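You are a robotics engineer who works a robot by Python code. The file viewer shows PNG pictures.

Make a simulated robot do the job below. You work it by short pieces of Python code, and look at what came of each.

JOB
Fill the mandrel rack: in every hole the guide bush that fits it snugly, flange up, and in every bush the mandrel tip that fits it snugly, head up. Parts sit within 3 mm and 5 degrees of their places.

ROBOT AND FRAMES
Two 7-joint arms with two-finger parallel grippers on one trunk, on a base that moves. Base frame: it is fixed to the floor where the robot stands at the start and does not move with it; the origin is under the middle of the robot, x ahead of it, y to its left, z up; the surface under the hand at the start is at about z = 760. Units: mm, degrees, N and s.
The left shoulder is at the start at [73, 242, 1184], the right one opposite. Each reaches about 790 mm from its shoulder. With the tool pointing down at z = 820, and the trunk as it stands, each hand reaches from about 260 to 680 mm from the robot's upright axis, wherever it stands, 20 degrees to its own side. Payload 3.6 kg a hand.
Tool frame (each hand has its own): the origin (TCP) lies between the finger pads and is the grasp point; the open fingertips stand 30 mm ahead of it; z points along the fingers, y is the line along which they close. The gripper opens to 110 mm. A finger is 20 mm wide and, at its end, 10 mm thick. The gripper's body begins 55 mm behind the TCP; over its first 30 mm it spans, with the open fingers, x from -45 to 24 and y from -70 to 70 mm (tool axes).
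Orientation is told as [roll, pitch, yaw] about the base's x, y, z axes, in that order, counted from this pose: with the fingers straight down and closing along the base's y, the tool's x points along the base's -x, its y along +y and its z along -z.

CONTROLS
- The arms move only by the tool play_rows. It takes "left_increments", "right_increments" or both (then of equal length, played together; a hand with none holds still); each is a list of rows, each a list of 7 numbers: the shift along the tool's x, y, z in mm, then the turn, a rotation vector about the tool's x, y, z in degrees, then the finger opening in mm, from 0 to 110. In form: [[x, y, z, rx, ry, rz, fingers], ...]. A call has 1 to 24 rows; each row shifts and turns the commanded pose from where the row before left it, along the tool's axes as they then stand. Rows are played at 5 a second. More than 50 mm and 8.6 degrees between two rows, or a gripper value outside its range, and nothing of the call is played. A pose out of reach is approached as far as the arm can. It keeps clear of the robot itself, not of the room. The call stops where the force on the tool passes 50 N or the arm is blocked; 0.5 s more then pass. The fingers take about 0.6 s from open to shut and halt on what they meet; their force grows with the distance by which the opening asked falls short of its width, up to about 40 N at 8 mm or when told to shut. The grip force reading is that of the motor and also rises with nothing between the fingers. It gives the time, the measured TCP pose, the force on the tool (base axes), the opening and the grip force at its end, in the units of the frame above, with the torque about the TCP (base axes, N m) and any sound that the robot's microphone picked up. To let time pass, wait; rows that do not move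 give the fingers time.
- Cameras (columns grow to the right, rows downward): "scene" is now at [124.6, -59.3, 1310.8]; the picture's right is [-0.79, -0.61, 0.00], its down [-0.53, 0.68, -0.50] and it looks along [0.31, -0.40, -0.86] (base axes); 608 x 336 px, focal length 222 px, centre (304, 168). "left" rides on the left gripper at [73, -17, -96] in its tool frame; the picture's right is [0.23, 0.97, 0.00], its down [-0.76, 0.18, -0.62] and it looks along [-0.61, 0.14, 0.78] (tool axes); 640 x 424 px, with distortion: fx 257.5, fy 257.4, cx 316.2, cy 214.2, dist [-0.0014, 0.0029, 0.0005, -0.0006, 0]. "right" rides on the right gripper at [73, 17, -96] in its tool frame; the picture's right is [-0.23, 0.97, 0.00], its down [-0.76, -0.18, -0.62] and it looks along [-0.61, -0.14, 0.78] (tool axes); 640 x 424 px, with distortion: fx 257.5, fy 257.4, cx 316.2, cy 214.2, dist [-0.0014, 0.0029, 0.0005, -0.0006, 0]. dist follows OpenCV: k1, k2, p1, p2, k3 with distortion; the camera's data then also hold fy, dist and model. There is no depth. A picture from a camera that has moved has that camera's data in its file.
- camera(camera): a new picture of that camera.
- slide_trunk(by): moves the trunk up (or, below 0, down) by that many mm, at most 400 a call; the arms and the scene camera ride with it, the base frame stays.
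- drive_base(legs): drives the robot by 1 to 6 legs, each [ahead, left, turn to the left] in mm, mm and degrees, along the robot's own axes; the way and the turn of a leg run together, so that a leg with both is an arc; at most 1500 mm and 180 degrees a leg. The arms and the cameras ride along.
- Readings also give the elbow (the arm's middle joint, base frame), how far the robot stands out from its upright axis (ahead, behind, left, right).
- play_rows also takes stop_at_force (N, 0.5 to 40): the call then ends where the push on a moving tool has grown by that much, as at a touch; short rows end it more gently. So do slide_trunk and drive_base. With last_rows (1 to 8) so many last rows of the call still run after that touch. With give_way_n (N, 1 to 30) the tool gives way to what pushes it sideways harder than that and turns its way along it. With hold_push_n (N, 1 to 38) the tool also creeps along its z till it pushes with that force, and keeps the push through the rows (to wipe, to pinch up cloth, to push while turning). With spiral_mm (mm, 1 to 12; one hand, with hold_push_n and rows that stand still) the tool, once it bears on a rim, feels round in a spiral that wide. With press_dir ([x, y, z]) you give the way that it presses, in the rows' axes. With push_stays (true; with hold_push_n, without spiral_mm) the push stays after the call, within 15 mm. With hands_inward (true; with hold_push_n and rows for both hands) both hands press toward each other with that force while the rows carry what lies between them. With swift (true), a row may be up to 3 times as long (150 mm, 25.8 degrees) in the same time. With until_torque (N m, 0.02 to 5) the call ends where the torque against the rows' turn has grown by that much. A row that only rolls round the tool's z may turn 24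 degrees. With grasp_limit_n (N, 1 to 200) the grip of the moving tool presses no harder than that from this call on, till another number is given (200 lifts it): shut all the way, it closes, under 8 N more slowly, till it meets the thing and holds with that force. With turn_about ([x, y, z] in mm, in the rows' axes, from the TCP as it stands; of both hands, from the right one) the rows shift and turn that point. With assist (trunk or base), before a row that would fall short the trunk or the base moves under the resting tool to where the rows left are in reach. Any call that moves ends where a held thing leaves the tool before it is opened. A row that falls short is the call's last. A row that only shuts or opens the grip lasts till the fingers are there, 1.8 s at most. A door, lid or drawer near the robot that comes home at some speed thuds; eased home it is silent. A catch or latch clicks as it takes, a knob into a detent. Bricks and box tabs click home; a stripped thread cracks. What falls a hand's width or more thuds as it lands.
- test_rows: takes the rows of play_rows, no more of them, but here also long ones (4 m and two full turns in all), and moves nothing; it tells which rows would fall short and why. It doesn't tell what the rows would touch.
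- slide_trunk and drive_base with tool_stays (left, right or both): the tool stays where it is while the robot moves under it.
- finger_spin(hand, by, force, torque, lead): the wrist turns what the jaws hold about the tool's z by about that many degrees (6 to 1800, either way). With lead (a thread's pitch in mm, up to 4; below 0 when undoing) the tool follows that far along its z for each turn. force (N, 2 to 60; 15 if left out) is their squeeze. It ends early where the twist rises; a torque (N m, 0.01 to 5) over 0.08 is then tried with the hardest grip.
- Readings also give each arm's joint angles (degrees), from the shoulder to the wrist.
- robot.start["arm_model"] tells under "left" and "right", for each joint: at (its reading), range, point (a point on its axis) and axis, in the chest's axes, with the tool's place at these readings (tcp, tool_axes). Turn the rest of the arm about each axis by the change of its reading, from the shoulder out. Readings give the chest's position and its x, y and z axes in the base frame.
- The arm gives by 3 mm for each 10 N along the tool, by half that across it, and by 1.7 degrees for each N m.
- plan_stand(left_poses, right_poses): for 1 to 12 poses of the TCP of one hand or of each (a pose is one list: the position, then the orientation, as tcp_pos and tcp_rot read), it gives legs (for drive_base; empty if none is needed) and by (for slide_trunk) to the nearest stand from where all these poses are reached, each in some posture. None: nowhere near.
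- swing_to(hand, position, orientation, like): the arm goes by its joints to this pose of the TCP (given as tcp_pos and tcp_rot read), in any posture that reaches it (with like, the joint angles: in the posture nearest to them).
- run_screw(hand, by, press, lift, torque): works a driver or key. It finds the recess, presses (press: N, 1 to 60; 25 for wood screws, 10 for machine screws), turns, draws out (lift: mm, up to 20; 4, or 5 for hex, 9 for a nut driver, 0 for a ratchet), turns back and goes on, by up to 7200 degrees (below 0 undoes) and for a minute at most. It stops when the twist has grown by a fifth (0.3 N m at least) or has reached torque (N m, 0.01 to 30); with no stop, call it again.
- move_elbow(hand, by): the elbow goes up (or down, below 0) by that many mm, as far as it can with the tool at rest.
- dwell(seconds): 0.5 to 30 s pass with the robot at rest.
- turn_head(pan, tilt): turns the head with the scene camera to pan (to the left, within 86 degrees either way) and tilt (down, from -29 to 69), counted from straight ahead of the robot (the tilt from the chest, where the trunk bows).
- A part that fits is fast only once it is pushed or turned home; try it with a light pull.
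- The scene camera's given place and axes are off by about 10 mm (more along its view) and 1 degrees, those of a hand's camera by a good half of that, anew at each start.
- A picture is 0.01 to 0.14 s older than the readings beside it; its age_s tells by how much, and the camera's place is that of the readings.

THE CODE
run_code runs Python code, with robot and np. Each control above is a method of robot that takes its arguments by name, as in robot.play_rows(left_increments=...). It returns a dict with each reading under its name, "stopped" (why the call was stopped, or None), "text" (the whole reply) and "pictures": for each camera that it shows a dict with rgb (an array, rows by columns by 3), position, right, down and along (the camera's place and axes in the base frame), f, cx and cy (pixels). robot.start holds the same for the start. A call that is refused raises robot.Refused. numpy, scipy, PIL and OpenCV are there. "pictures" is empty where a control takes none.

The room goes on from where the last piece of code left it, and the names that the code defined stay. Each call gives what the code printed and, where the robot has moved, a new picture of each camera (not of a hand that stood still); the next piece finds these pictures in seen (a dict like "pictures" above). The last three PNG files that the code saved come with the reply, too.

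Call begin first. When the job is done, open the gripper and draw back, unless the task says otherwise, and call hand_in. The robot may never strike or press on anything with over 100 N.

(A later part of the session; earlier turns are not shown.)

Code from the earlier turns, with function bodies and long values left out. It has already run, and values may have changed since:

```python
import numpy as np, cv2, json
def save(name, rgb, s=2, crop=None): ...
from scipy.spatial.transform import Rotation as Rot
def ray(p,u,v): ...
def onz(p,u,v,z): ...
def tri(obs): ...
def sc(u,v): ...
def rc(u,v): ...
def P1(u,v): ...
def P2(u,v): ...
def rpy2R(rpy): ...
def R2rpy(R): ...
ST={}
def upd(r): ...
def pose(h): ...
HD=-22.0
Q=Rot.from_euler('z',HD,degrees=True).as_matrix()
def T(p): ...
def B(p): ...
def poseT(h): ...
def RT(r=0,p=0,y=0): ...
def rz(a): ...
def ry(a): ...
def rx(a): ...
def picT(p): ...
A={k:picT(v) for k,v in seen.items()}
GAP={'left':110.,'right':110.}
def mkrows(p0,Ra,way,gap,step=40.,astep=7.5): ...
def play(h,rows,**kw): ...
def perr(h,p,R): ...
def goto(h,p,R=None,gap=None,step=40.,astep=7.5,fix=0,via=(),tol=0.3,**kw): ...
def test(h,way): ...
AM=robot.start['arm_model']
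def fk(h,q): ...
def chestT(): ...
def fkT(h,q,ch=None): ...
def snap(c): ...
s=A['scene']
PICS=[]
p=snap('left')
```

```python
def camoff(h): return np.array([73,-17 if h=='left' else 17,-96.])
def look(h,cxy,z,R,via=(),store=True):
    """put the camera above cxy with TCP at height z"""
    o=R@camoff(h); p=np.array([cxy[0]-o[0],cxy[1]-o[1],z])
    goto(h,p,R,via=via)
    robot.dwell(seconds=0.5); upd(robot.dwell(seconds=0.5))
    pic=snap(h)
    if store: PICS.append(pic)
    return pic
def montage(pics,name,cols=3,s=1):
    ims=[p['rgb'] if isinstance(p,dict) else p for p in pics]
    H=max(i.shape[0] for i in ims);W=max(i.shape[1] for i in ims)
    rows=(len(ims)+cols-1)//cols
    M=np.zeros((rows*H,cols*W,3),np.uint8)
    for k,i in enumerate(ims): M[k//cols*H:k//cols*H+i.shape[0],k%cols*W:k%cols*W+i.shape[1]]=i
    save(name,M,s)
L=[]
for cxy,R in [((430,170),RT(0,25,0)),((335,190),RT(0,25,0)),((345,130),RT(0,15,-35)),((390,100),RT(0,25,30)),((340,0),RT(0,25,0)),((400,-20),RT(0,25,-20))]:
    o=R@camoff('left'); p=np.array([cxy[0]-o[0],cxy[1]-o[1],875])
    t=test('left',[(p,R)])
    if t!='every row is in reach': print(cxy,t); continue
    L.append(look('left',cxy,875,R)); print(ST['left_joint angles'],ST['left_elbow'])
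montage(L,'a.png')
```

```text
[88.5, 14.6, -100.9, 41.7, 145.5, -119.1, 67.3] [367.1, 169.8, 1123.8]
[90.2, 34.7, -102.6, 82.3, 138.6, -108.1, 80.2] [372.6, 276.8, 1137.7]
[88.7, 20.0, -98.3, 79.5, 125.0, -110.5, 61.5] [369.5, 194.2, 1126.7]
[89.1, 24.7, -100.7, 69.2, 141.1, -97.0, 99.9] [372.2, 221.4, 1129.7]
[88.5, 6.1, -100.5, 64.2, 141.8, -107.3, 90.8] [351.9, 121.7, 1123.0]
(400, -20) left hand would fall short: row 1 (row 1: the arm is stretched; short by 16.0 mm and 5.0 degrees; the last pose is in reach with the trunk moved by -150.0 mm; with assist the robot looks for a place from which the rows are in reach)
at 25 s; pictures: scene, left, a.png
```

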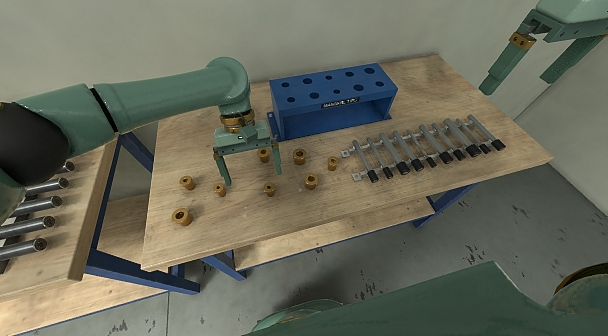

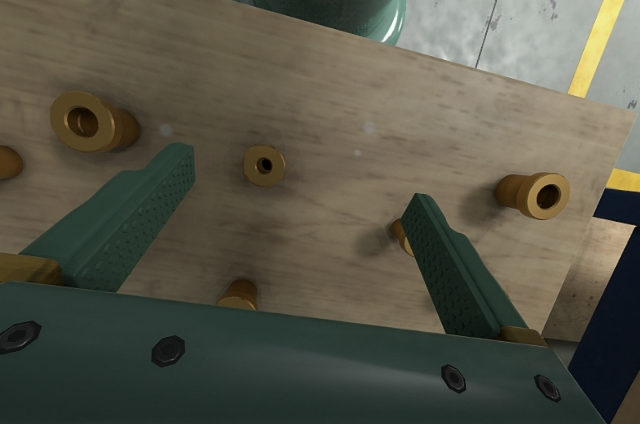

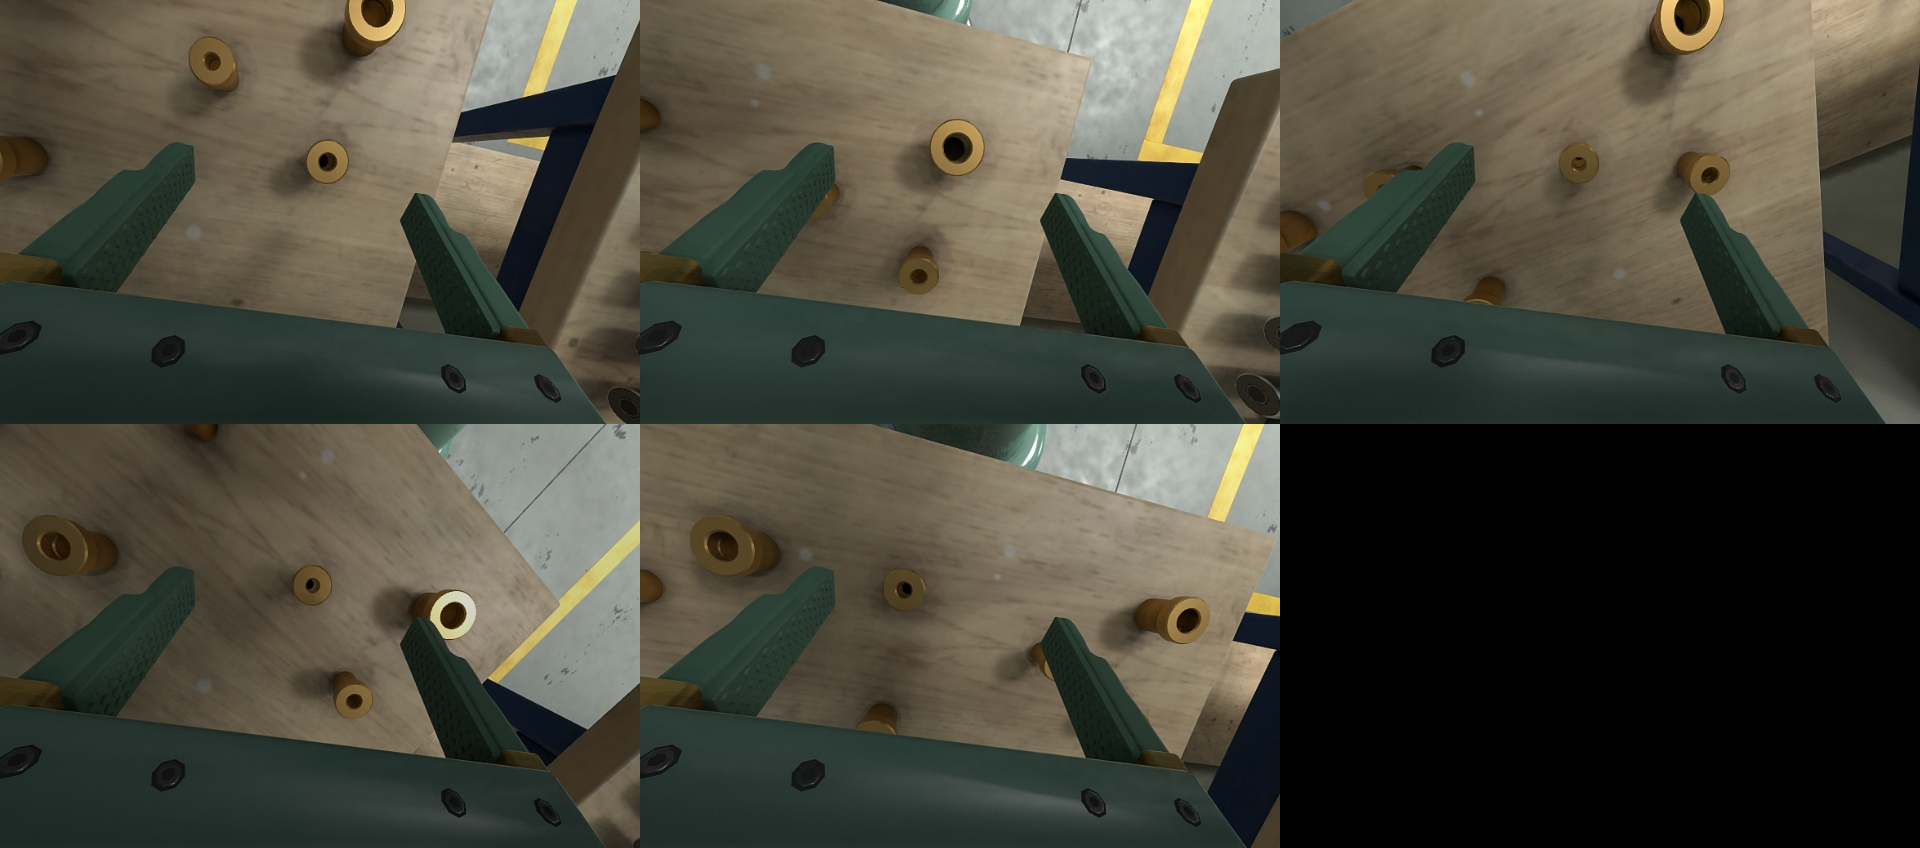

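```python
def baseT():
    x,y,hd=ST['robot x, y, heading']; p=T([x,y,0]); return p[0],p[1],hd-HD
def drive_to(n,t,hd=0,**kw):
    n0,t0,h0=baseT()
    d=rz(-h0)@np.array([n-n0,t-t0,0])
    legs=[[float(d[0]),float(d[1]),0.]]
    if abs(hd-h0)>0.8: legs.append([0.,0.,float(hd-h0)])
    r=upd(robot.drive_base(legs=legs,**kw))
    if r['stopped']: print('DRIVE STOPPED',r['stopped'])
    print('base',np.array(baseT()))
    return r
goto('left',[380,120,1020],RT(0,15,0))
drive_to(-15,-130)
L=[]
for cxy,R,z in [((440,-30),RT(0,20,0),875),((345,-130),RT(0,25,0),875),((405,-135),RT(0,15,0),875),((360,-200),RT(0,20,-15),880),((380,-60),RT(0,10,25),880)]:
    o=R@camoff('left'); p=np.array([cxy[0]-o[0],cxy[1]-o[1],z])
    t=test('left',[(p,R)])
    if t!='every row is in reach': print(cxy,t); continue
    via=[([p[0],p[1],1000],R)] if not L else []
    L.append(look('left',cxy,z,R,via)); print(p,ST['left_joint angles'],ST['left_elbow'])
montage(L,'a.png')
```

```text
base [ -18.27 -124.83   -0.4 ]
[475.76 -13.   875.  ] [89.6, 21.2, -100.3, 74.6, 134.9, -104.9, 85.3] [407.0, 51.7, 1131.6]
[ 370.59 -113.    875.  ] [89.0, 12.4, -103.1, 88.1, 135.0, -97.1, 102.9] [396.6, 2.4, 1125.2]
  off left [-0.85  2.75  1.7 ] [ 0.1  -0.4  -0.23]
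[ 450.67 -118.    875.  ] [89.7, 7.9, -101.2, 73.9, 129.2, -98.1, 95.3] [389.7, -19.2, 1131.1]
  off left [ 1.49 -1.92 -2.6 ] [-0.48  0.02  0.17]
[ 398.94 -192.84  880.  ] [89.4, -5.3, -101.6, 68.9, 135.9, -105.6, 92.1] [359.0, -86.2, 1132.0]
  off left [-3.82 -1.99  4.3 ] [ 0.44 -0.02  0.13]
[422.86 -21.26 880.  ] [92.4, 30.5, -104.6, 99.9, 117.1, -86.1, 118.5] [407.7, 101.2, 1149.7]
at 39 s; pictures: scene, right, left, a.png
```

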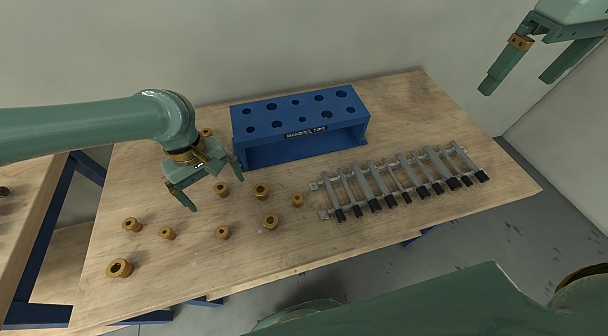

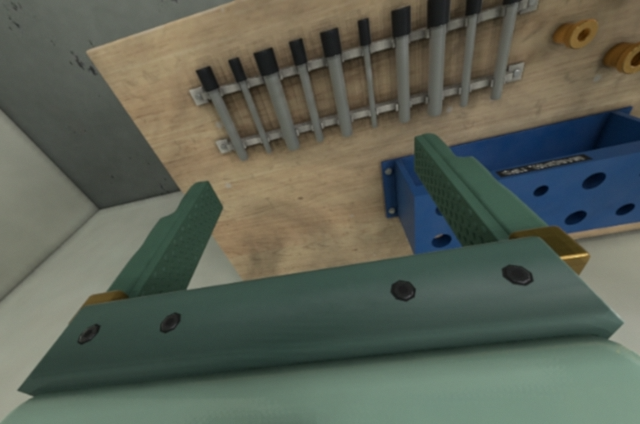

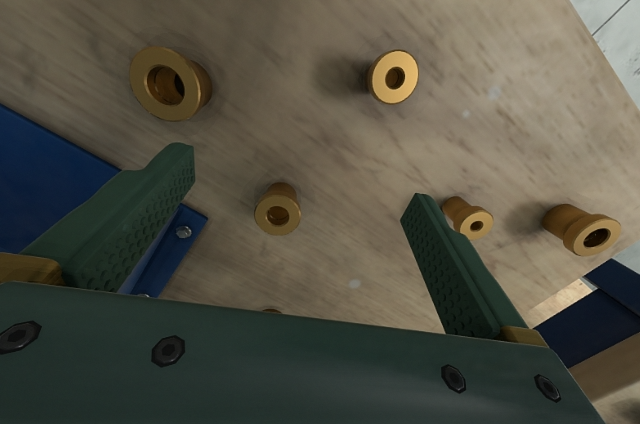

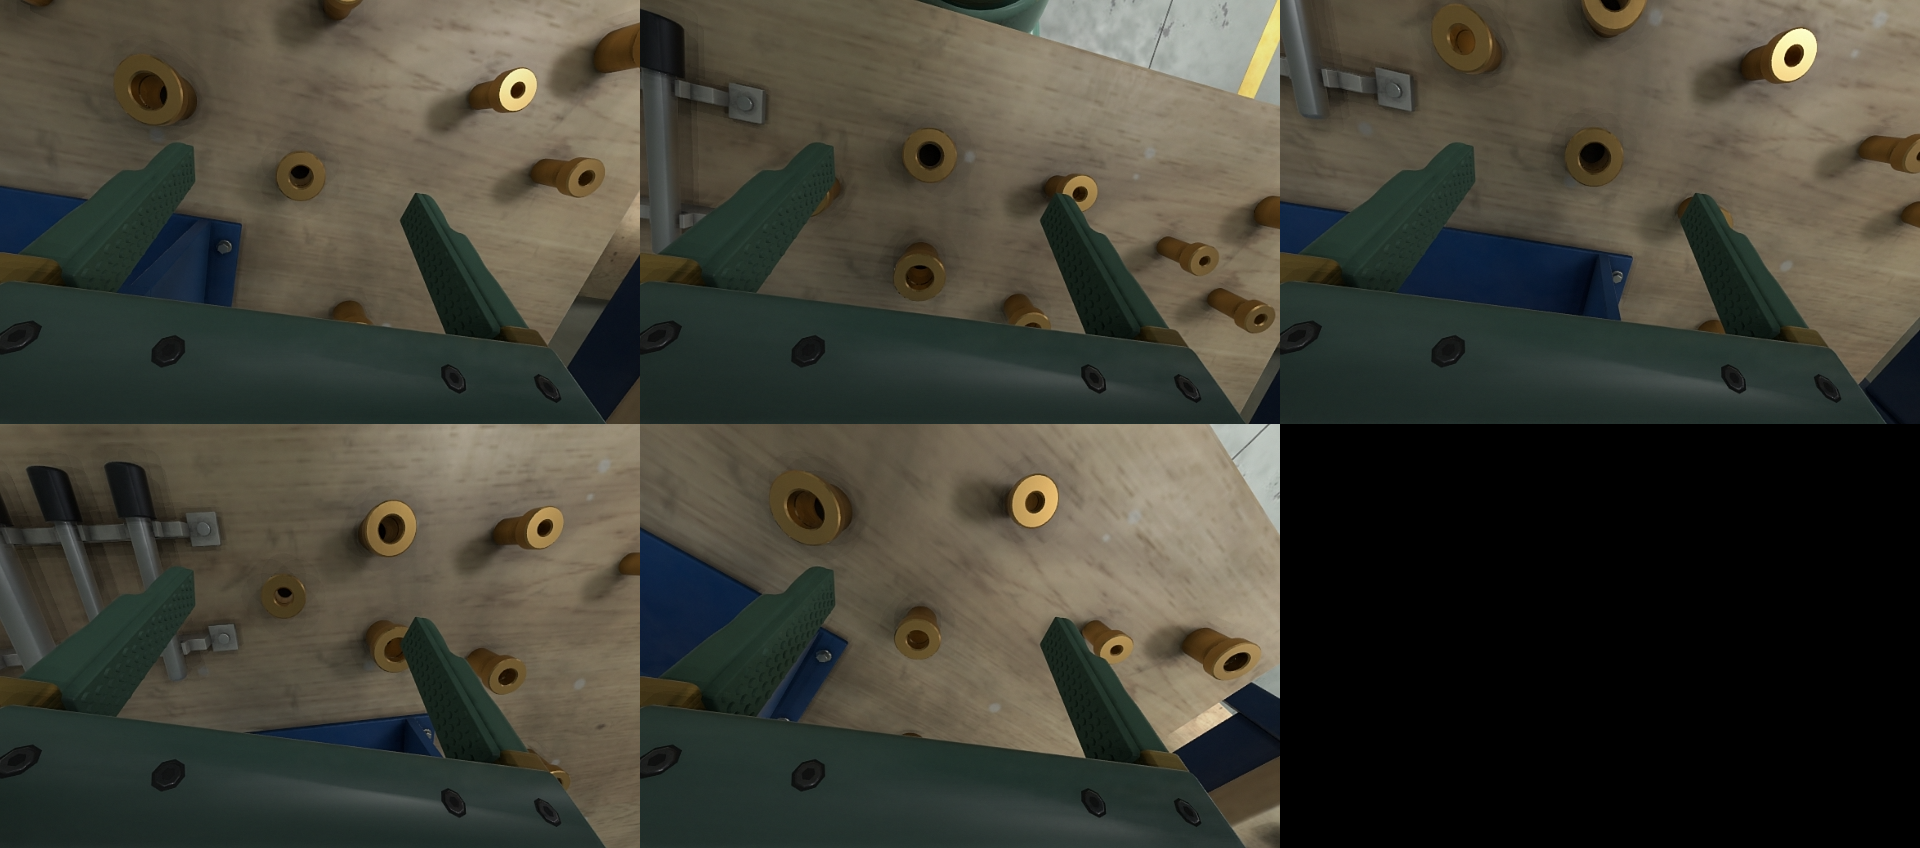

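```python
print(poseT('left')[0], 'wanted', p)
def poseB(p,R): return [*map(float,B(p)),*map(float,R2rpy(Q@R))]
for p_ in ([700,20,825],[620,55,825],[630,-120,950],[630,-400,950]):
    print(p_, robot.plan_stand(left_poses=[poseB(p_,RT())])['text'], '|', test('left',[(p_,RT())]))
print(ST['stands out'])
goto('left',[420,0,1000],RT(0,10,0))
print(perr('left',[420,0,1000],RT(0,10,0)))
upd(robot.dwell(seconds=0.5));print(perr('left',[420,0,1000],RT(0,10,0)))
upd(robot.dwell(seconds=0.5));print(perr('left',[420,0,1000],RT(0,10,0)))
```

```text
[426.78 -19.76 875.6 ] wanted [422.86 -21.26 880.  ]
[700, 20, 825] legs: [[0.0, 0.0, -30.0]]
by: -200.0 | left hand would fall short: row 1 (row 1: the arm is stretched; short by 77.0 mm and 7.0 degrees; the last pose is in reach with the trunk moved by -250.0 mm; with assist the robot looks for a place from which the rows are in reach)
[620, 55, 825] legs: []
by: -200.0 | every row is in reach
[630, -120, 950] legs: [[0.0, 0.0, -30.0]]
by: -100.0 | left hand would fall short: row 1 (row 1: the arm is stretched; short by 19.0 mm and 2.0 degrees; the last pose is in reach with the trunk moved by -50.0 mm; with assist the robot looks for a place from which the rows are in reach)
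[630, -400, 950] legs: [[0.0, -225.0, 0.0], [0.0, 0.0, -30.0]]
by: -100.0 | left hand would fall short: row 1 (row 1: joint 2 at its end (1 is at the shoulder); short by 202.0 mm and 12.0 degrees; no clear posture reaches the last pose from here; it does with the base 141.0 mm ahead and -141.0 to the left and the trunk moved by -150.0; with assist the robot looks for a place from which the rows are in reach)
[524.0, 306.0, 444.0, 617.0]
  off left [1.56 1.78 3.9 ] [ 0.39  0.2  -0.07]
(array([1.56, 1.78, 3.9 ]), array([ 0.39,  0.2 , -0.07]))
(array([1.21, 1.85, 4.1 ]), array([ 0.2 ,  0.  , -0.13]))
(array([1.17, 1.95, 4.1 ]), array([ 0.2 ,  0.  , -0.13]))
at 41 s; pictures: scene, left
```

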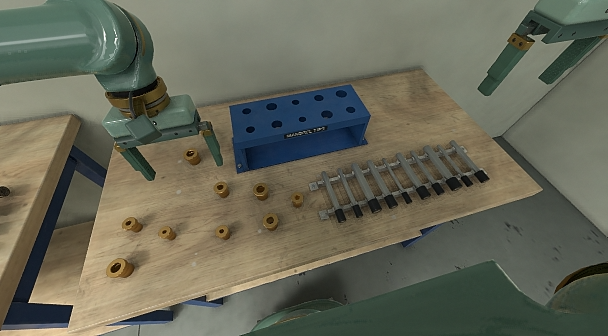

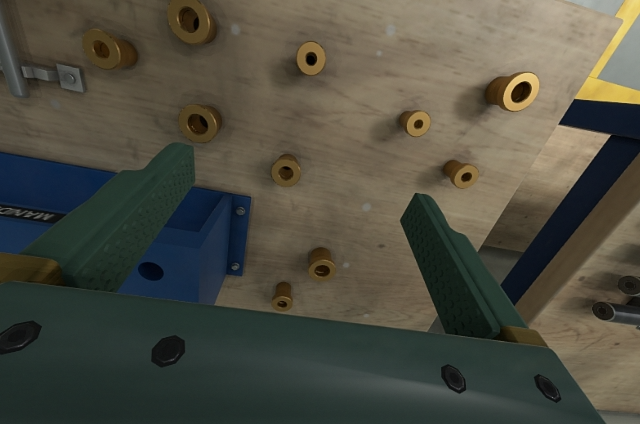

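```python
def st(h): 
    p,R=poseT(h); return np.r_[p,R2rpy(R)]
print(st('left'),ST['chest position'])
for rows in ([[0,0,0,0,0,0,110]],[[0,0,0,0,0,0,110]],[[0,0,-4,0,0,0,110]],[[0,0,4,0,0,0,110]],[[0,1,0,0,0,0,110]],[[0,1,0,0,0,0,110]],[[0,-1,0,0,0,0,110]],[[0,-1,0,0,0,0,110]],[[0,40,0,0,0,0,110]]*2,[[0,-40,0,0,0,0,110]]*2,[[0,0,0,0,0,8,110]]*3,[[0,0,0,0,0,-8,110]]*3,[[0,0,-40,0,0,0,110]]*2,[[0,0,40,0,0,0,110]]*2):
    r=play('left',rows); a=st('left'); upd(robot.dwell(seconds=0.5))
    print(rows[0][:6],len(rows),a,st('left'),ST['chest position'],ST['left_ft_force'])
```

```text
[418.83  -1.95 995.9   -0.2   10.     0.1 ] [-11.1, -132.4, 1187.2]
[0, 0, 0, 0, 0, 0] 1 [418.73  -1.98 995.9   -0.2   10.     0.1 ] [418.83  -1.95 995.9   -0.2   10.     0.1 ] [-11.1, -132.4, 1187.2] [-0.3, -0.1, -0.2]
[0, 0, 0, 0, 0, 0] 1 [418.83  -1.95 995.9   -0.2   10.     0.2 ] [418.79  -1.85 995.9   -0.2   10.     0.2 ] [-11.1, -132.4, 1187.2] [0.8, -0.5, -0.2]
[0, 0, -4, 0, 0, 0] 1 [ 419.66   -0.53 1002.     -0.3    10.      0.2 ] [ 419.75   -0.49 1001.8    -0.2    10.      0.1 ] [-11.1, -132.4, 1187.2] [0.4, -0.4, -0.4]
[0, 0, 4, 0, 0, 0] 1 [418.01  -0.98 997.2   -0.2   10.     0.1 ] [417.88  -0.93 997.1   -0.2   10.     0.2 ] [-11.1, -132.4, 1187.2] [-0.1, -0.1, 0.5]
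[0, 1, 0, 0, 0, 0] 1 [418.85   1.19 998.3   -0.3   10.     0.2 ] [418.89   1.1  998.3   -0.2   10.     0.2 ] [-11.1, -132.3, 1187.2] [0.3, 0.9, -0.1]
[0, 1, 0, 0, 0, 0] 1 [418.89   1.1  998.3   -0.2   10.     0.2 ] [418.8    1.06 998.3   -0.2   10.     0.1 ] [-11.1, -132.4, 1187.2] [-0.8, -0.2, 0.3]
[0, -1, 0, 0, 0, 0] 1 [419.28   0.93 998.8   -0.2   10.     0.2 ] [419.16  -0.63 998.8   -0.2   10.     0.1 ] [-11.1, -132.4, 1187.2] [-0.8, -0.7, -0.6]
[0, -1, 0, 0, 0, 0] 1 [420.03  -0.38 998.6   -0.2   10.     0.1 ] [420.03  -0.38 998.5   -0.2   10.     0.1 ] [-11.1, -132.4, 1187.2] [-0.6, 0.4, -0.3]
[0, 40, 0, 0, 0, 0] 2 [421.17  78.49 998.7   -0.3    9.9    0.1 ] [421.37  78.78 998.6   -0.2    9.9    0.1 ] [-11.1, -132.5, 1187.2] [0.7, -0.4, 0.6]
[0, -40, 0, 0, 0, 0] 2 [421.76  -1.19 998.6   -0.2    9.9    0.1 ] [422.06  -1.4  998.5   -0.3    9.9   -0.  ] [-9.8, -131.9, 1183.7] [-0.1, 1.2, 0.1]
[0, 0, 0, 0, 0, 8] 3 [420.4   -1.85 998.5   -4.3    9.1  -24.5 ] [420.48  -2.03 998.4   -4.1    9.2  -24.4 ] [-9.9, -131.9, 1183.7] [-0.4, 0.9, -0.9]
[0, 0, 0, 0, 0, -8] 3 [418.62  -1.17 997.6    0.1    9.6    0.2 ] [418.49  -1.11 997.7    0.     9.7    0.  ] [-9.9, -131.8, 1183.7] [0.8, -0.2, 0.1]
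[0, 0, -40, 0, 0, 0] 2 [ 433.81   -1.93 1078.3     0.1     9.7    -0.1 ] [ 433.59   -1.91 1078.1     0.      9.6    -0.  ] [-10.1, -130.9, 1185.8] [0.1, 0.1, -0.5]
[0, 0, 40, 0, 0, 0] 2 [419.18  -1.48 997.3    0.     9.6   -0.  ] [419.62  -1.52 997.8    0.     9.6   -0.  ] [-10.2, -130.9, 1185.8] [0.0, -0.6, -0.7]
at 58 s; pictures: scene
```

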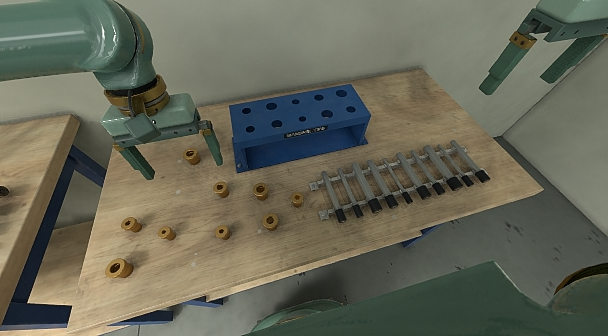

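```python
def proj(p,X):
    X=np.atleast_2d(X)-p['position']
    x=X@p['right'];y=X@p['down'];z=X@p['along']
    x=x/z;y=y/z
    if 'dist' in p:
        k1,k2,p1_,p2_,k3=p['dist'];r2=x*x+y*y
        f=1+k1*r2+k2*r2*r2+k3*r2**3
        x,y=x*f+2*p1_*x*y+p2_*(r2+2*x*x), y*f+p1_*(r2+2*y*y)+2*p2_*x*y
    return np.c_[x*p['f']+p['cx'],y*p.get('fy',p['f'])+p['cy']]
goto('left',[440,30,900],RT(0,15,0))
TT=[];cm=np.zeros(3)
for d in [(0,0,0),(0,1,0),(0,1,0),(0,1,0),(0,-1,0),(0,-1,0),(1,0,0),(1,0,0),(-2,0,0),(0,0,2),(0,0,-2),(0,20,0),(0,-20,0)]:
    play('left',[[*d,0,0,0,110]]); upd(robot.dwell(seconds=0.5)); cm=cm+d
    q=snap('left'); q['cmd']=cm.copy(); TT.append(q)
g0=cv2.cvtColor(TT[0]['rgb'],cv2.COLOR_RGB2GRAY)
mask=np.zeros_like(g0);mask[5:130,60:520]=255;mask[130:270,215:390]=255
f0=cv2.goodFeaturesToTrack(g0,300,0.005,6,mask=mask)
X0=np.array([onz(TT[0],*f[0],765) for f in f0])
for q in TT[1:]:
    g=cv2.cvtColor(q['rgb'],cv2.COLOR_RGB2GRAY)
    f1,ok,er=cv2.calcOpticalFlowPyrLK(g0,g,f0,None,winSize=(21,21))
    obs=np.median((f1-f0)[:,0],axis=0)
    pr=np.median(proj(q,X0)-f0[:,0],axis=0)
    qc=dict(TT[0]);qc['position']=TT[0]['position']+TT[0]['R']@q['cmd']
    pc=np.median(proj(qc,X0)-f0[:,0],axis=0)
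    print(q['cmd'],TT[0]['R'].T@(q['tcp']-TT[0]['tcp']),'obs',obs,'by reading',pr,'by cmd',pc)
```

```text
off left [ 2.75 -0.95 -1.5 ] [-0.  -0.1  0.2]
[0. 1. 0.] [-0.68  0.47  1.16] obs [-1.2   0.07] by reading [-2.91 -0.64] by cmd [-1.03 -0.29]
[0. 2. 0.] [-0.71  0.37  1.15] obs [-1.63  0.08] by reading [-2.93 -0.79] by cmd [-2.06 -0.55]
[0. 3. 0.] [-1.56  3.11 -0.11] obs [-3.22 -0.53] by reading [-1.71 -0.2 ] by cmd [-3.1  -0.81]
[0. 2. 0.] [-2.23  1.63  0.02] obs [-2.06 -0.35] by reading [-1.48  0.57] by cmd [-2.06 -0.55]
[0. 1. 0.] [-2.31  1.67 -0.  ] obs [-0.91 -0.35] by reading [-1.58  0.57] by cmd [-1.03 -0.29]
[1. 1. 0.] [-0.44  2.58  0.71] obs [-1.97  0.24] by reading [-1.18  0.12] by cmd [-1.31  0.81]
[2. 1. 0.] [ 0.4   0.61 -0.1 ] obs [-1.42  2.05] by reading [-2.56  2.58] by cmd [-1.47  1.9 ]
[0. 1. 0.] [-2.17  0.31  1.07] obs [-1.08 -0.89] by reading [-0.87 -1.69] by cmd [-1.03 -0.29]
[0. 1. 2.] [-1.65  0.92  2.56] obs [ 0.68 -1.4 ] by reading [-0.29 -0.9 ] by cmd [-1.04  0.42]
[0. 1. 0.] [-2.81  0.2   0.38] obs [-0.03 -1.47] by reading [-0.07 -1.33] by cmd [-1.03 -0.29]
[ 0. 21.  0.] [-3.02 21.91  1.15] obs [-22.87  -8.17] by reading [-22.54  -5.88] by cmd [-21.87  -5.5 ]
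[0. 1. 0.] [-2.23  2.48  2.2 ] obs [-1.71 -0.3 ] by reading [-1.47  1.24] by cmd [-1.03 -0.29]
at 73 s; pictures: scene, left
```

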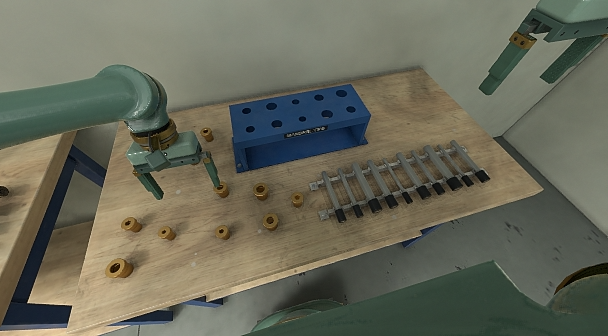

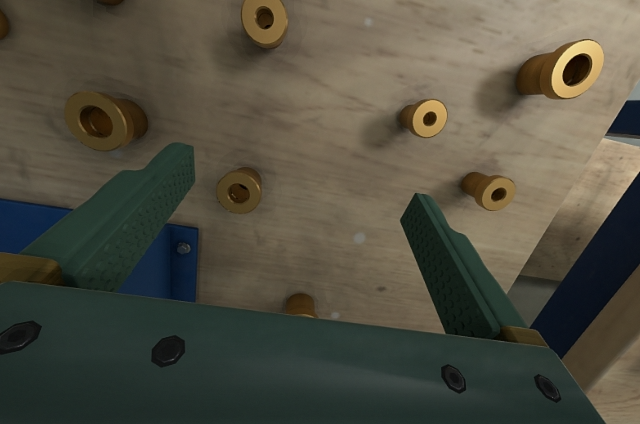

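```python
s=picT(seen['scene']); print('room corner',onz(s,503,136,0),onz(s,607,208,0))
EST={}
def resync(h): EST[h]=poseT(h)
for h in('left','right'): resync(h)
def blend(h,a=0.35):
    p,R=EST[h]; pm,Rm=poseT(h)
    rv=Rot.from_matrix(Rm@R.T).as_rotvec()
    if np.linalg.norm(pm-p)>5 or np.degrees(np.linalg.norm(rv))>1.5: a=1
    EST[h]=(p+a*(pm-p),Rot.from_rotvec(a*rv).as_matrix()@R)
def play(h,rows,blend_a=0.3,**kw):
    r=None
    for i in range(0,len(rows),24):
        rr=rows[i:i+24]
        r=upd(robot.play_rows(**{h+'_increments':rr},**kw))
        p,R=EST[h]
        for w in rr:
            p=p+R@np.array(w[:3]); R=R@Rot.from_rotvec(np.radians(w[3:6])).as_matrix()
        EST[h]=(p,R); GAP[h]=rr[-1][6]
        if r['stopped'] or 'hold_push_n' in kw or 'give_way_n' in kw:
            resync(h)
            if r['stopped']:
                print('STOPPED',h,r['stopped']); break
        else:
            pm,Rm=poseT(h)
            if np.linalg.norm(pm-p)>5: print('  off',h,pm-p)
            blend(h,blend_a)
        if 'short' in r['text']: print([l for l in r['text'].split('\n') if 'short' in l])
    return r
def goto(h,p,R=None,gap=None,step=40.,astep=7.5,via=(),**kw):
    p0,Ra=EST[h]
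    if R is None: R=Ra
    if gap is None: gap=GAP[h]
    return play(h,mkrows(p0,Ra,list(via)+[(p,R)],gap,step,astep),**kw)
def move(h,d,**kw):
    kw.setdefault('blend_a',0.)
    return goto(h,EST[h][0]+np.array(d,float),**kw)
def drive_to(n,t,hd=0,**kw):
    n0,t0,h0=baseT()
    d=rz(-h0)@np.array([n-n0,t-t0,0])
    legs=[]
    if np.linalg.norm(d)>4: legs.append([float(d[0]),float(d[1]),0.])
    if abs(hd-h0)>0.8: legs.append([0.,0.,float(hd-h0)])
    if not legs: return
    r=upd(robot.drive_base(legs=legs,**kw))
    if r['stopped']: print('DRIVE STOPPED',r['stopped'])
    upd(robot.dwell(seconds=0.5))
    for h in('left','right'): resync(h)
    print('base',np.array(baseT()))
    return r
def look(h,cxy,z,R,via=(),store=True):
    o=R@camoff(h); p=np.array([cxy[0]-o[0],cxy[1]-o[1],z])
    goto(h,p,R,via=via)
    upd(robot.dwell(seconds=0.5))
    pic=snap(h)
    if store: PICS.append(pic)
    return pic
PICS.append(TT[0]);PICS.append(TT[-2])
goto('left',[430,100,1040],RT(0,10,0))
drive_to(-20,-125,-35)
print(st('left'),st('right'),ST['stands out'])
for cxy,R,z in [((590,50),RT(0,15,0),880),((650,30),RT(0,10,0),880)]:
    o=R@camoff('left'); p=np.array([cxy[0]-o[0],cxy[1]-o[1],z])
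    print(p,test('left',[([p[0],p[1],1040],R),(p,R)]))
```

```text
room corner [  906.35 -2027.62     0.  ] [  206.76 -2192.17     0.  ]
  off left [ 2.05 -6.55  0.3 ]
base [ -13.6  -125.97  -34.8 ]
[ 476.34 -196.9  1041.7     0.     10.2   -34.5 ] [  37.4  -692.41 1116.8    -0.      0.1   -35.  ] [532.0, 316.0, 521.0, 617.0]
[635.67  67.   880.  ] every row is in reach
[705.22  47.   880.  ] every row is in reach
at 77 s; pictures: scene, right, left
```

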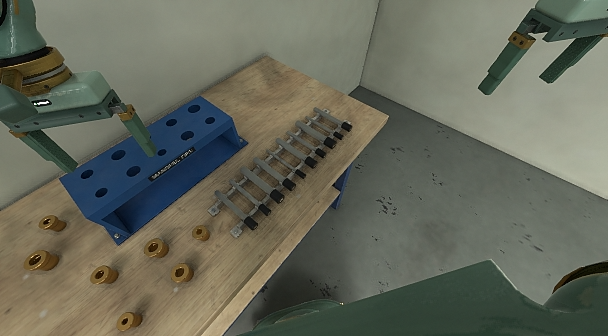

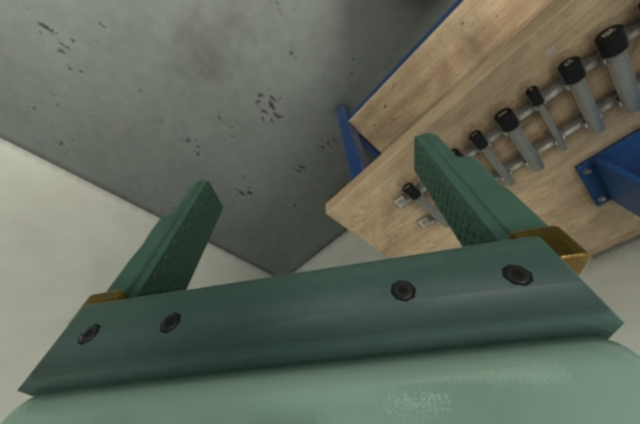

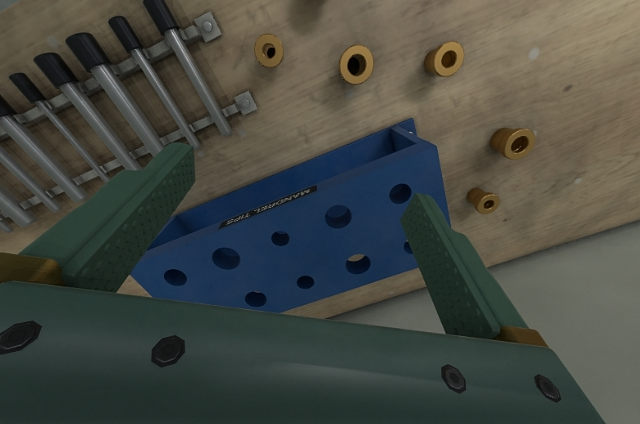

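```python
def looks(h,lst,zvia=None):
    L=[]
    for k,(cxy,R,z) in enumerate(lst):
        o=R@camoff(h); p=np.array([cxy[0]-o[0],cxy[1]-o[1],z])
        via=[([p[0],p[1],zvia],R)] if (zvia and not L) else []
        t=test(h,via+[(p,R)])
        if t!='every row is in reach': print(cxy,t); continue
        L.append(look(h,cxy,z,R,via)); print(p,ST[h+'_joint angles'],T(ST[h+'_elbow']))
    return L
L=looks('left',[((590,50),RT(0,15,0),880),((650,30),RT(0,10,0),880),((620,20),RT(0,15,25),885)],1040)
move('left',[0,0,130])
L+=looks('left',[((560,-140),RT(0,20,-15),990),((580,-200),RT(0,20,-30),990),((545,-260),RT(0,15,-30),990)],1015)
montage(L,'a.png')
```

```text
[635.67  67.   880.  ] [92.7, 72.6, -105.2, 73.6, 133.2, -98.6, 63.4] [ 447.45  198.69 1163.2 ]
[705.22  47.   880.  ] [91.9, 59.6, -105.9, 51.2, 134.7, -96.2, 53.1] [ 477.    137.82 1155.7 ]
[654.2   54.71 885.  ] [94.7, 71.1, -107.5, 68.7, 137.5, -93.9, 81.4] [ 450.96  193.74 1164.7 ]
[ 598.94 -132.84  990.  ] [105.4, 49.9, -104.3, 76.3, 150.8, -118.6, 85.2] [ 492.77   84.66 1203.9 ]
[ 619.47 -203.16  990.  ] [102.6, 32.6, -102.3, 55.7, 153.1, -127.0, 72.8] [ 495.1   -10.82 1197.3 ]
[ 593.05 -268.11  990.  ] [102.5, 26.2, -100.3, 56.5, 147.2, -120.0, 75.5] [ 489.11  -44.84 1198.7 ]
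at 91 s; pictures: scene, left, a.png
```

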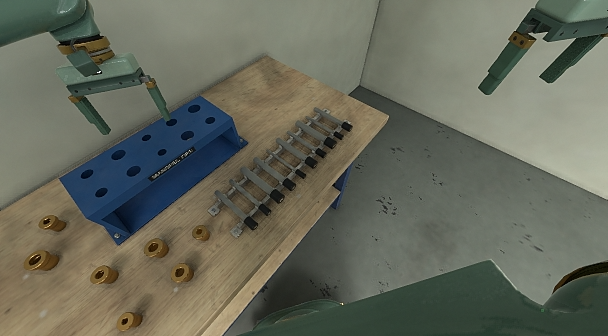

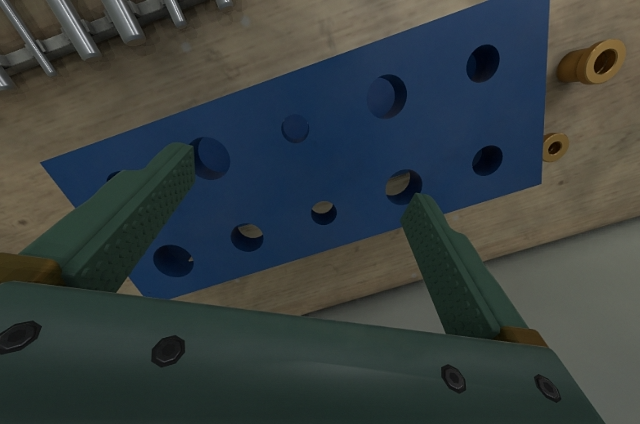

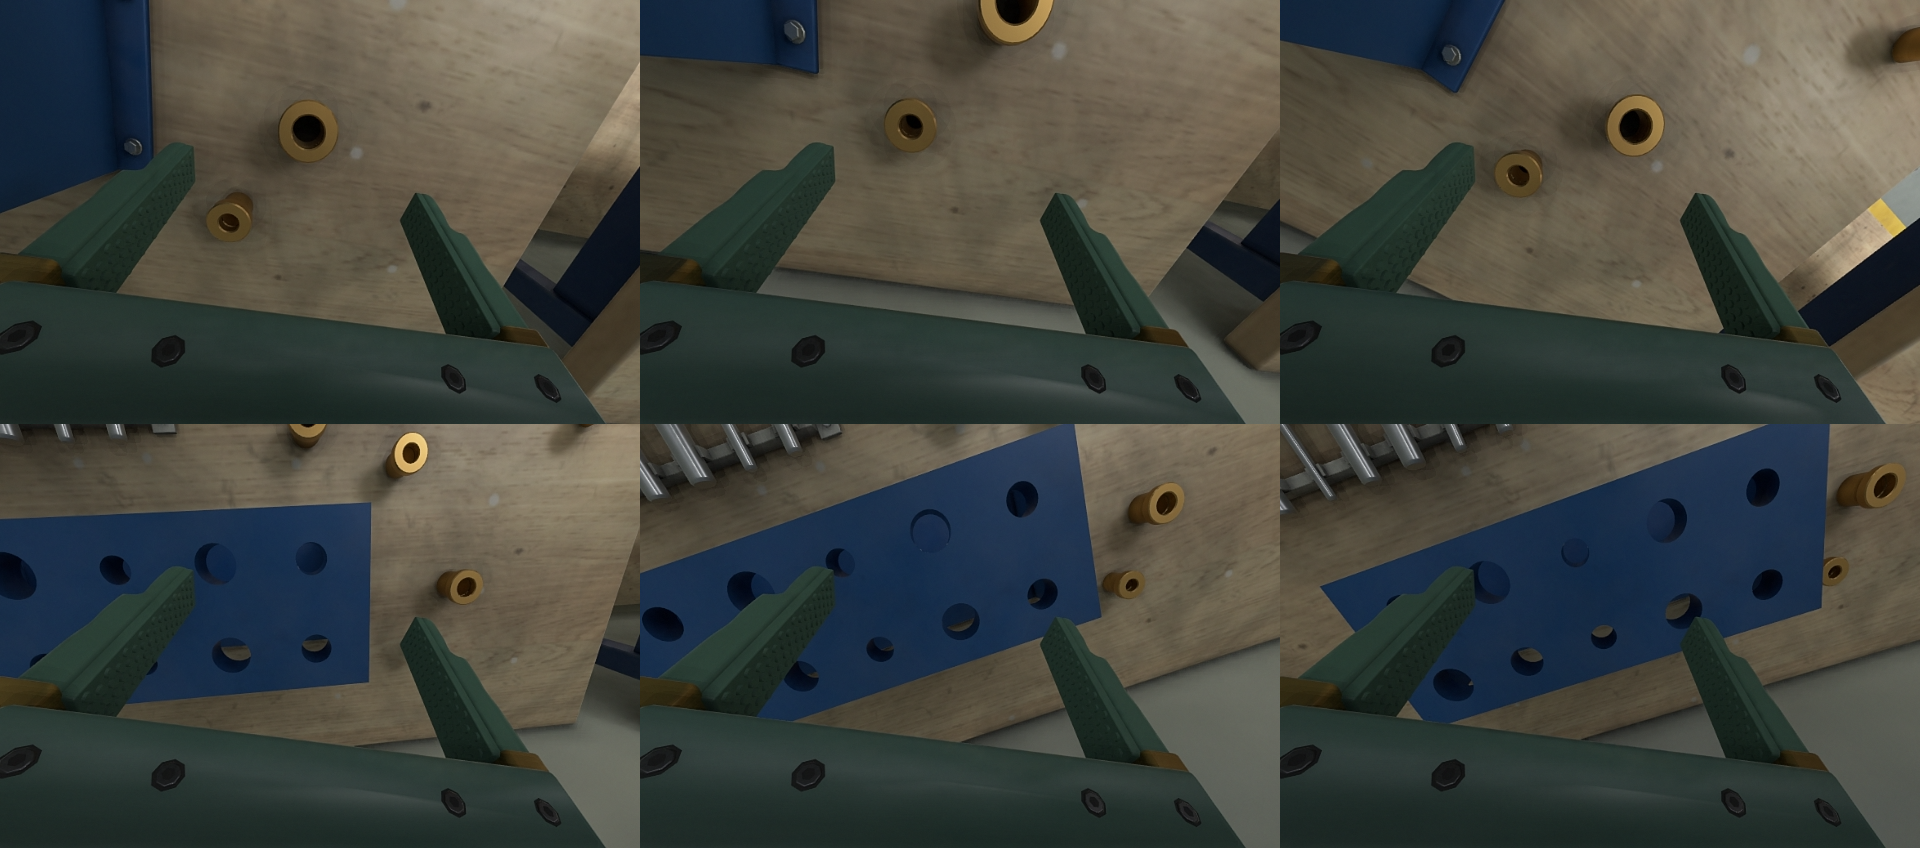

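```python
move('left',[-30,0,30])
drive_to(-25,-330,-35)
L=looks('left',[((560,-380),RT(0,20,-15),990),((590,-340),RT(0,15,10),990),((520,-330),RT(0,5,-45),990)],1015)
goto('left',[420,-330,1020],RT(0,20,-10))
L+=looks('left',[((375,-345),RT(0,25,-10),880),((375,-430),RT(0,25,-10),880)],1020)
montage(L,'a.png')
```

```text
base [ -26.06 -324.71  -34.6 ]
[ 598.94 -372.84  990.  ] [104.2, 41.6, -103.7, 65.4, 152.8, -120.3, 83.8] [ 485.39 -160.02 1200.4 ]
[ 632.02 -315.33  990.  ] [105.7, 52.2, -104.8, 69.2, 146.1, -110.5, 95.6] [ 480.19 -105.5  1203.4 ]
[ 577.53 -363.49  990.  ] [102.5, 51.4, -96.2, 90.0, 131.2, -111.4, 64.3] [ 477.7  -107.37 1195.1 ]
[ 403.15 -332.7   880.  ] [92.8, 56.8, -108.9, 113.0, 129.1, -88.7, 101.7] [ 469.2   -80.71 1159.5 ]
[ 403.15 -417.7   880.  ] [92.2, 41.8, -106.5, 101.3, 132.7, -87.9, 104.0] [ 484.71 -157.28 1150.9 ]
at 107 s; pictures: scene, right, left, a.png
```

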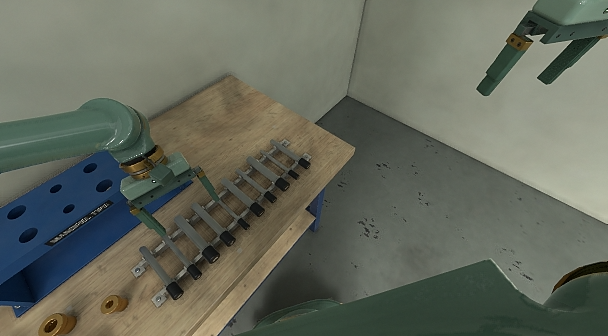

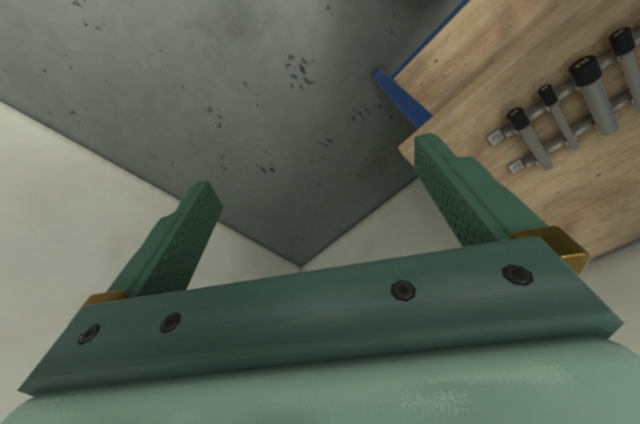

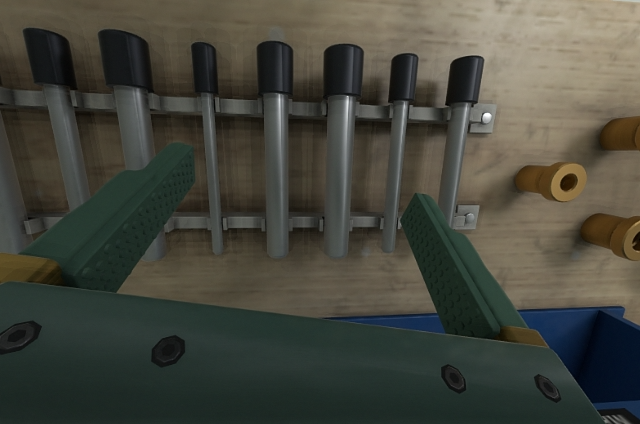

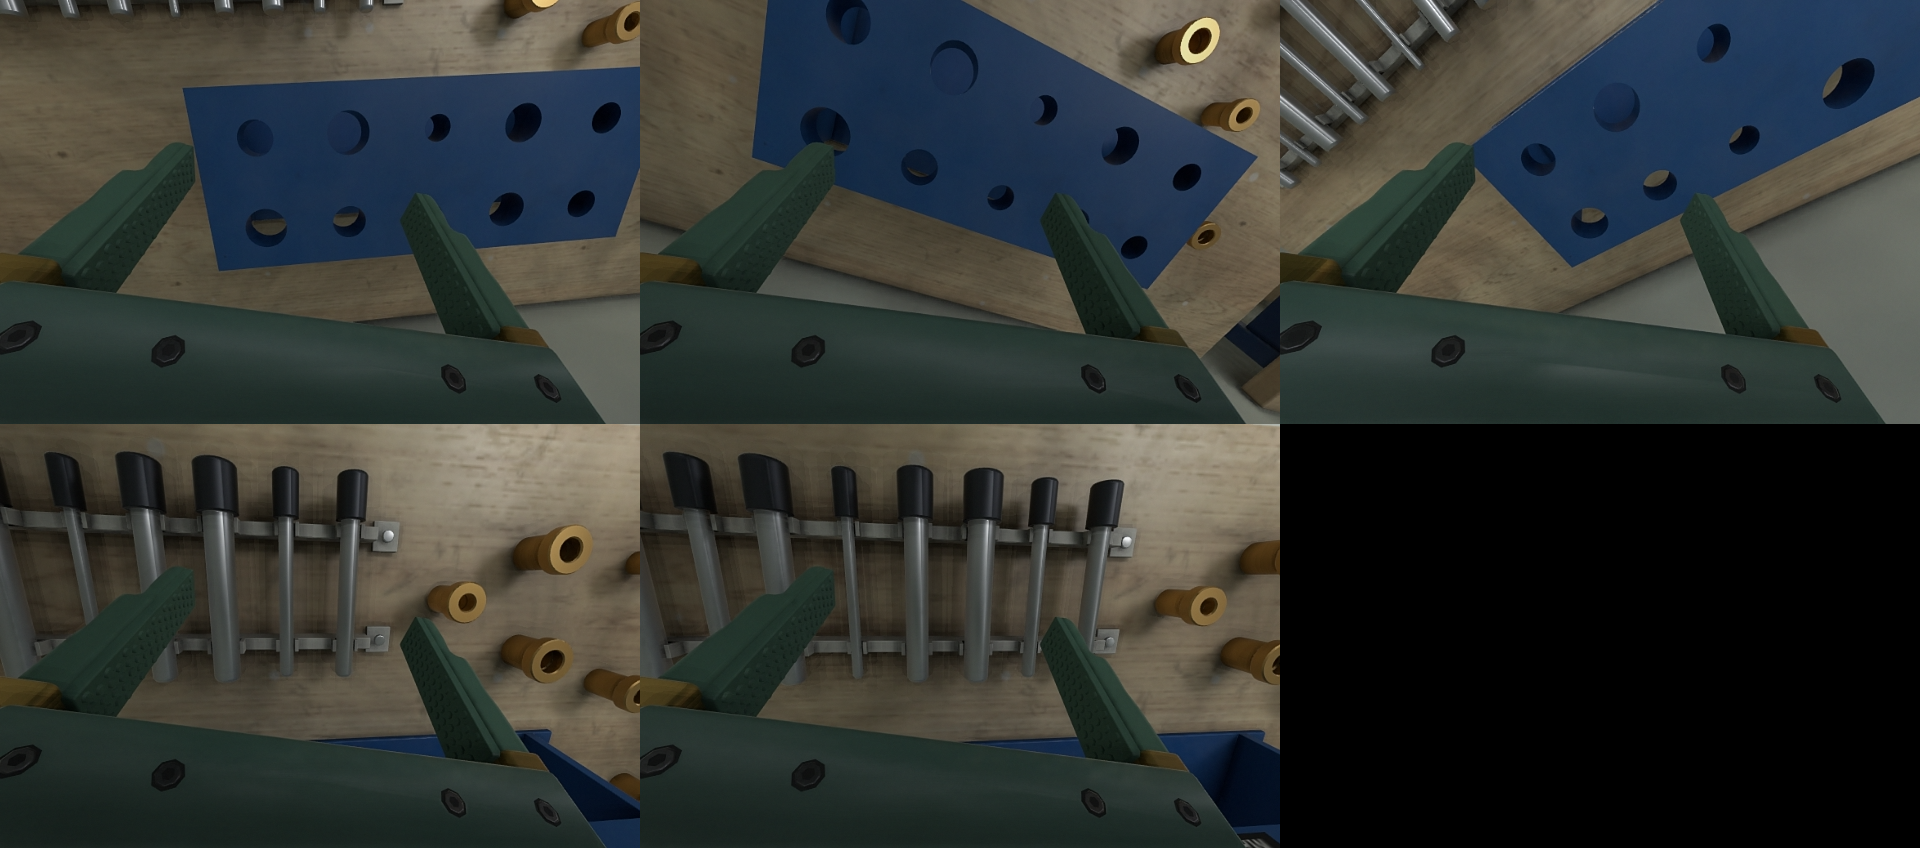

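```python
L=looks('left',[((375,-520),RT(0,25,-10),880),((375,-610),RT(0,25,-10),880),((375,-680),RT(0,25,-10),880),((230,-600),RT(0,-15,-10),870),((230,-420),RT(0,-15,-10),870),((330,-400),RT(0,-15,60),880)])
montage(L,'a.png')
print(len(PICS))
```

```text
[ 403.15 -507.7   880.  ] [91.5, 26.0, -104.5, 83.7, 138.0, -90.7, 103.6] [ 473.16 -241.86 1146.  ]
[ 403.15 -597.7   880.  ] [89.6, 7.2, -102.2, 56.6, 144.4, -98.0, 100.0] [ 430.68 -336.14 1135.6 ]
(375, -680) left hand would fall short: row 1 (row 1: the arm is stretched; short by 10.0 mm and 0.0 degrees; the last pose is in reach with the trunk moved by -150.0 mm; with assist the robot looks for a place from which the rows are in reach)
[ 326.86 -599.82  870.  ] [104.9, -2.0, -121.0, 94.2, 102.3, -78.2, 147.0] [ 408.08 -379.78 1201.2 ]
[ 326.86 -419.82  870.  ] [107.6, 21.1, -129.2, 133.4, 84.1, -83.7, 168.2] [ 466.48 -264.3  1213.8 ]
(330, -400) left hand would fall short: row 1 (row 1: joint 7 at its end (1 is at the shoulder); short by 106.0 mm and 64.0 degrees; another posture of the arm reaches the last pose; with assist the robot looks for a place from which the rows are in reach)
28
at 114 s; pictures: scene, left, a.png
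```

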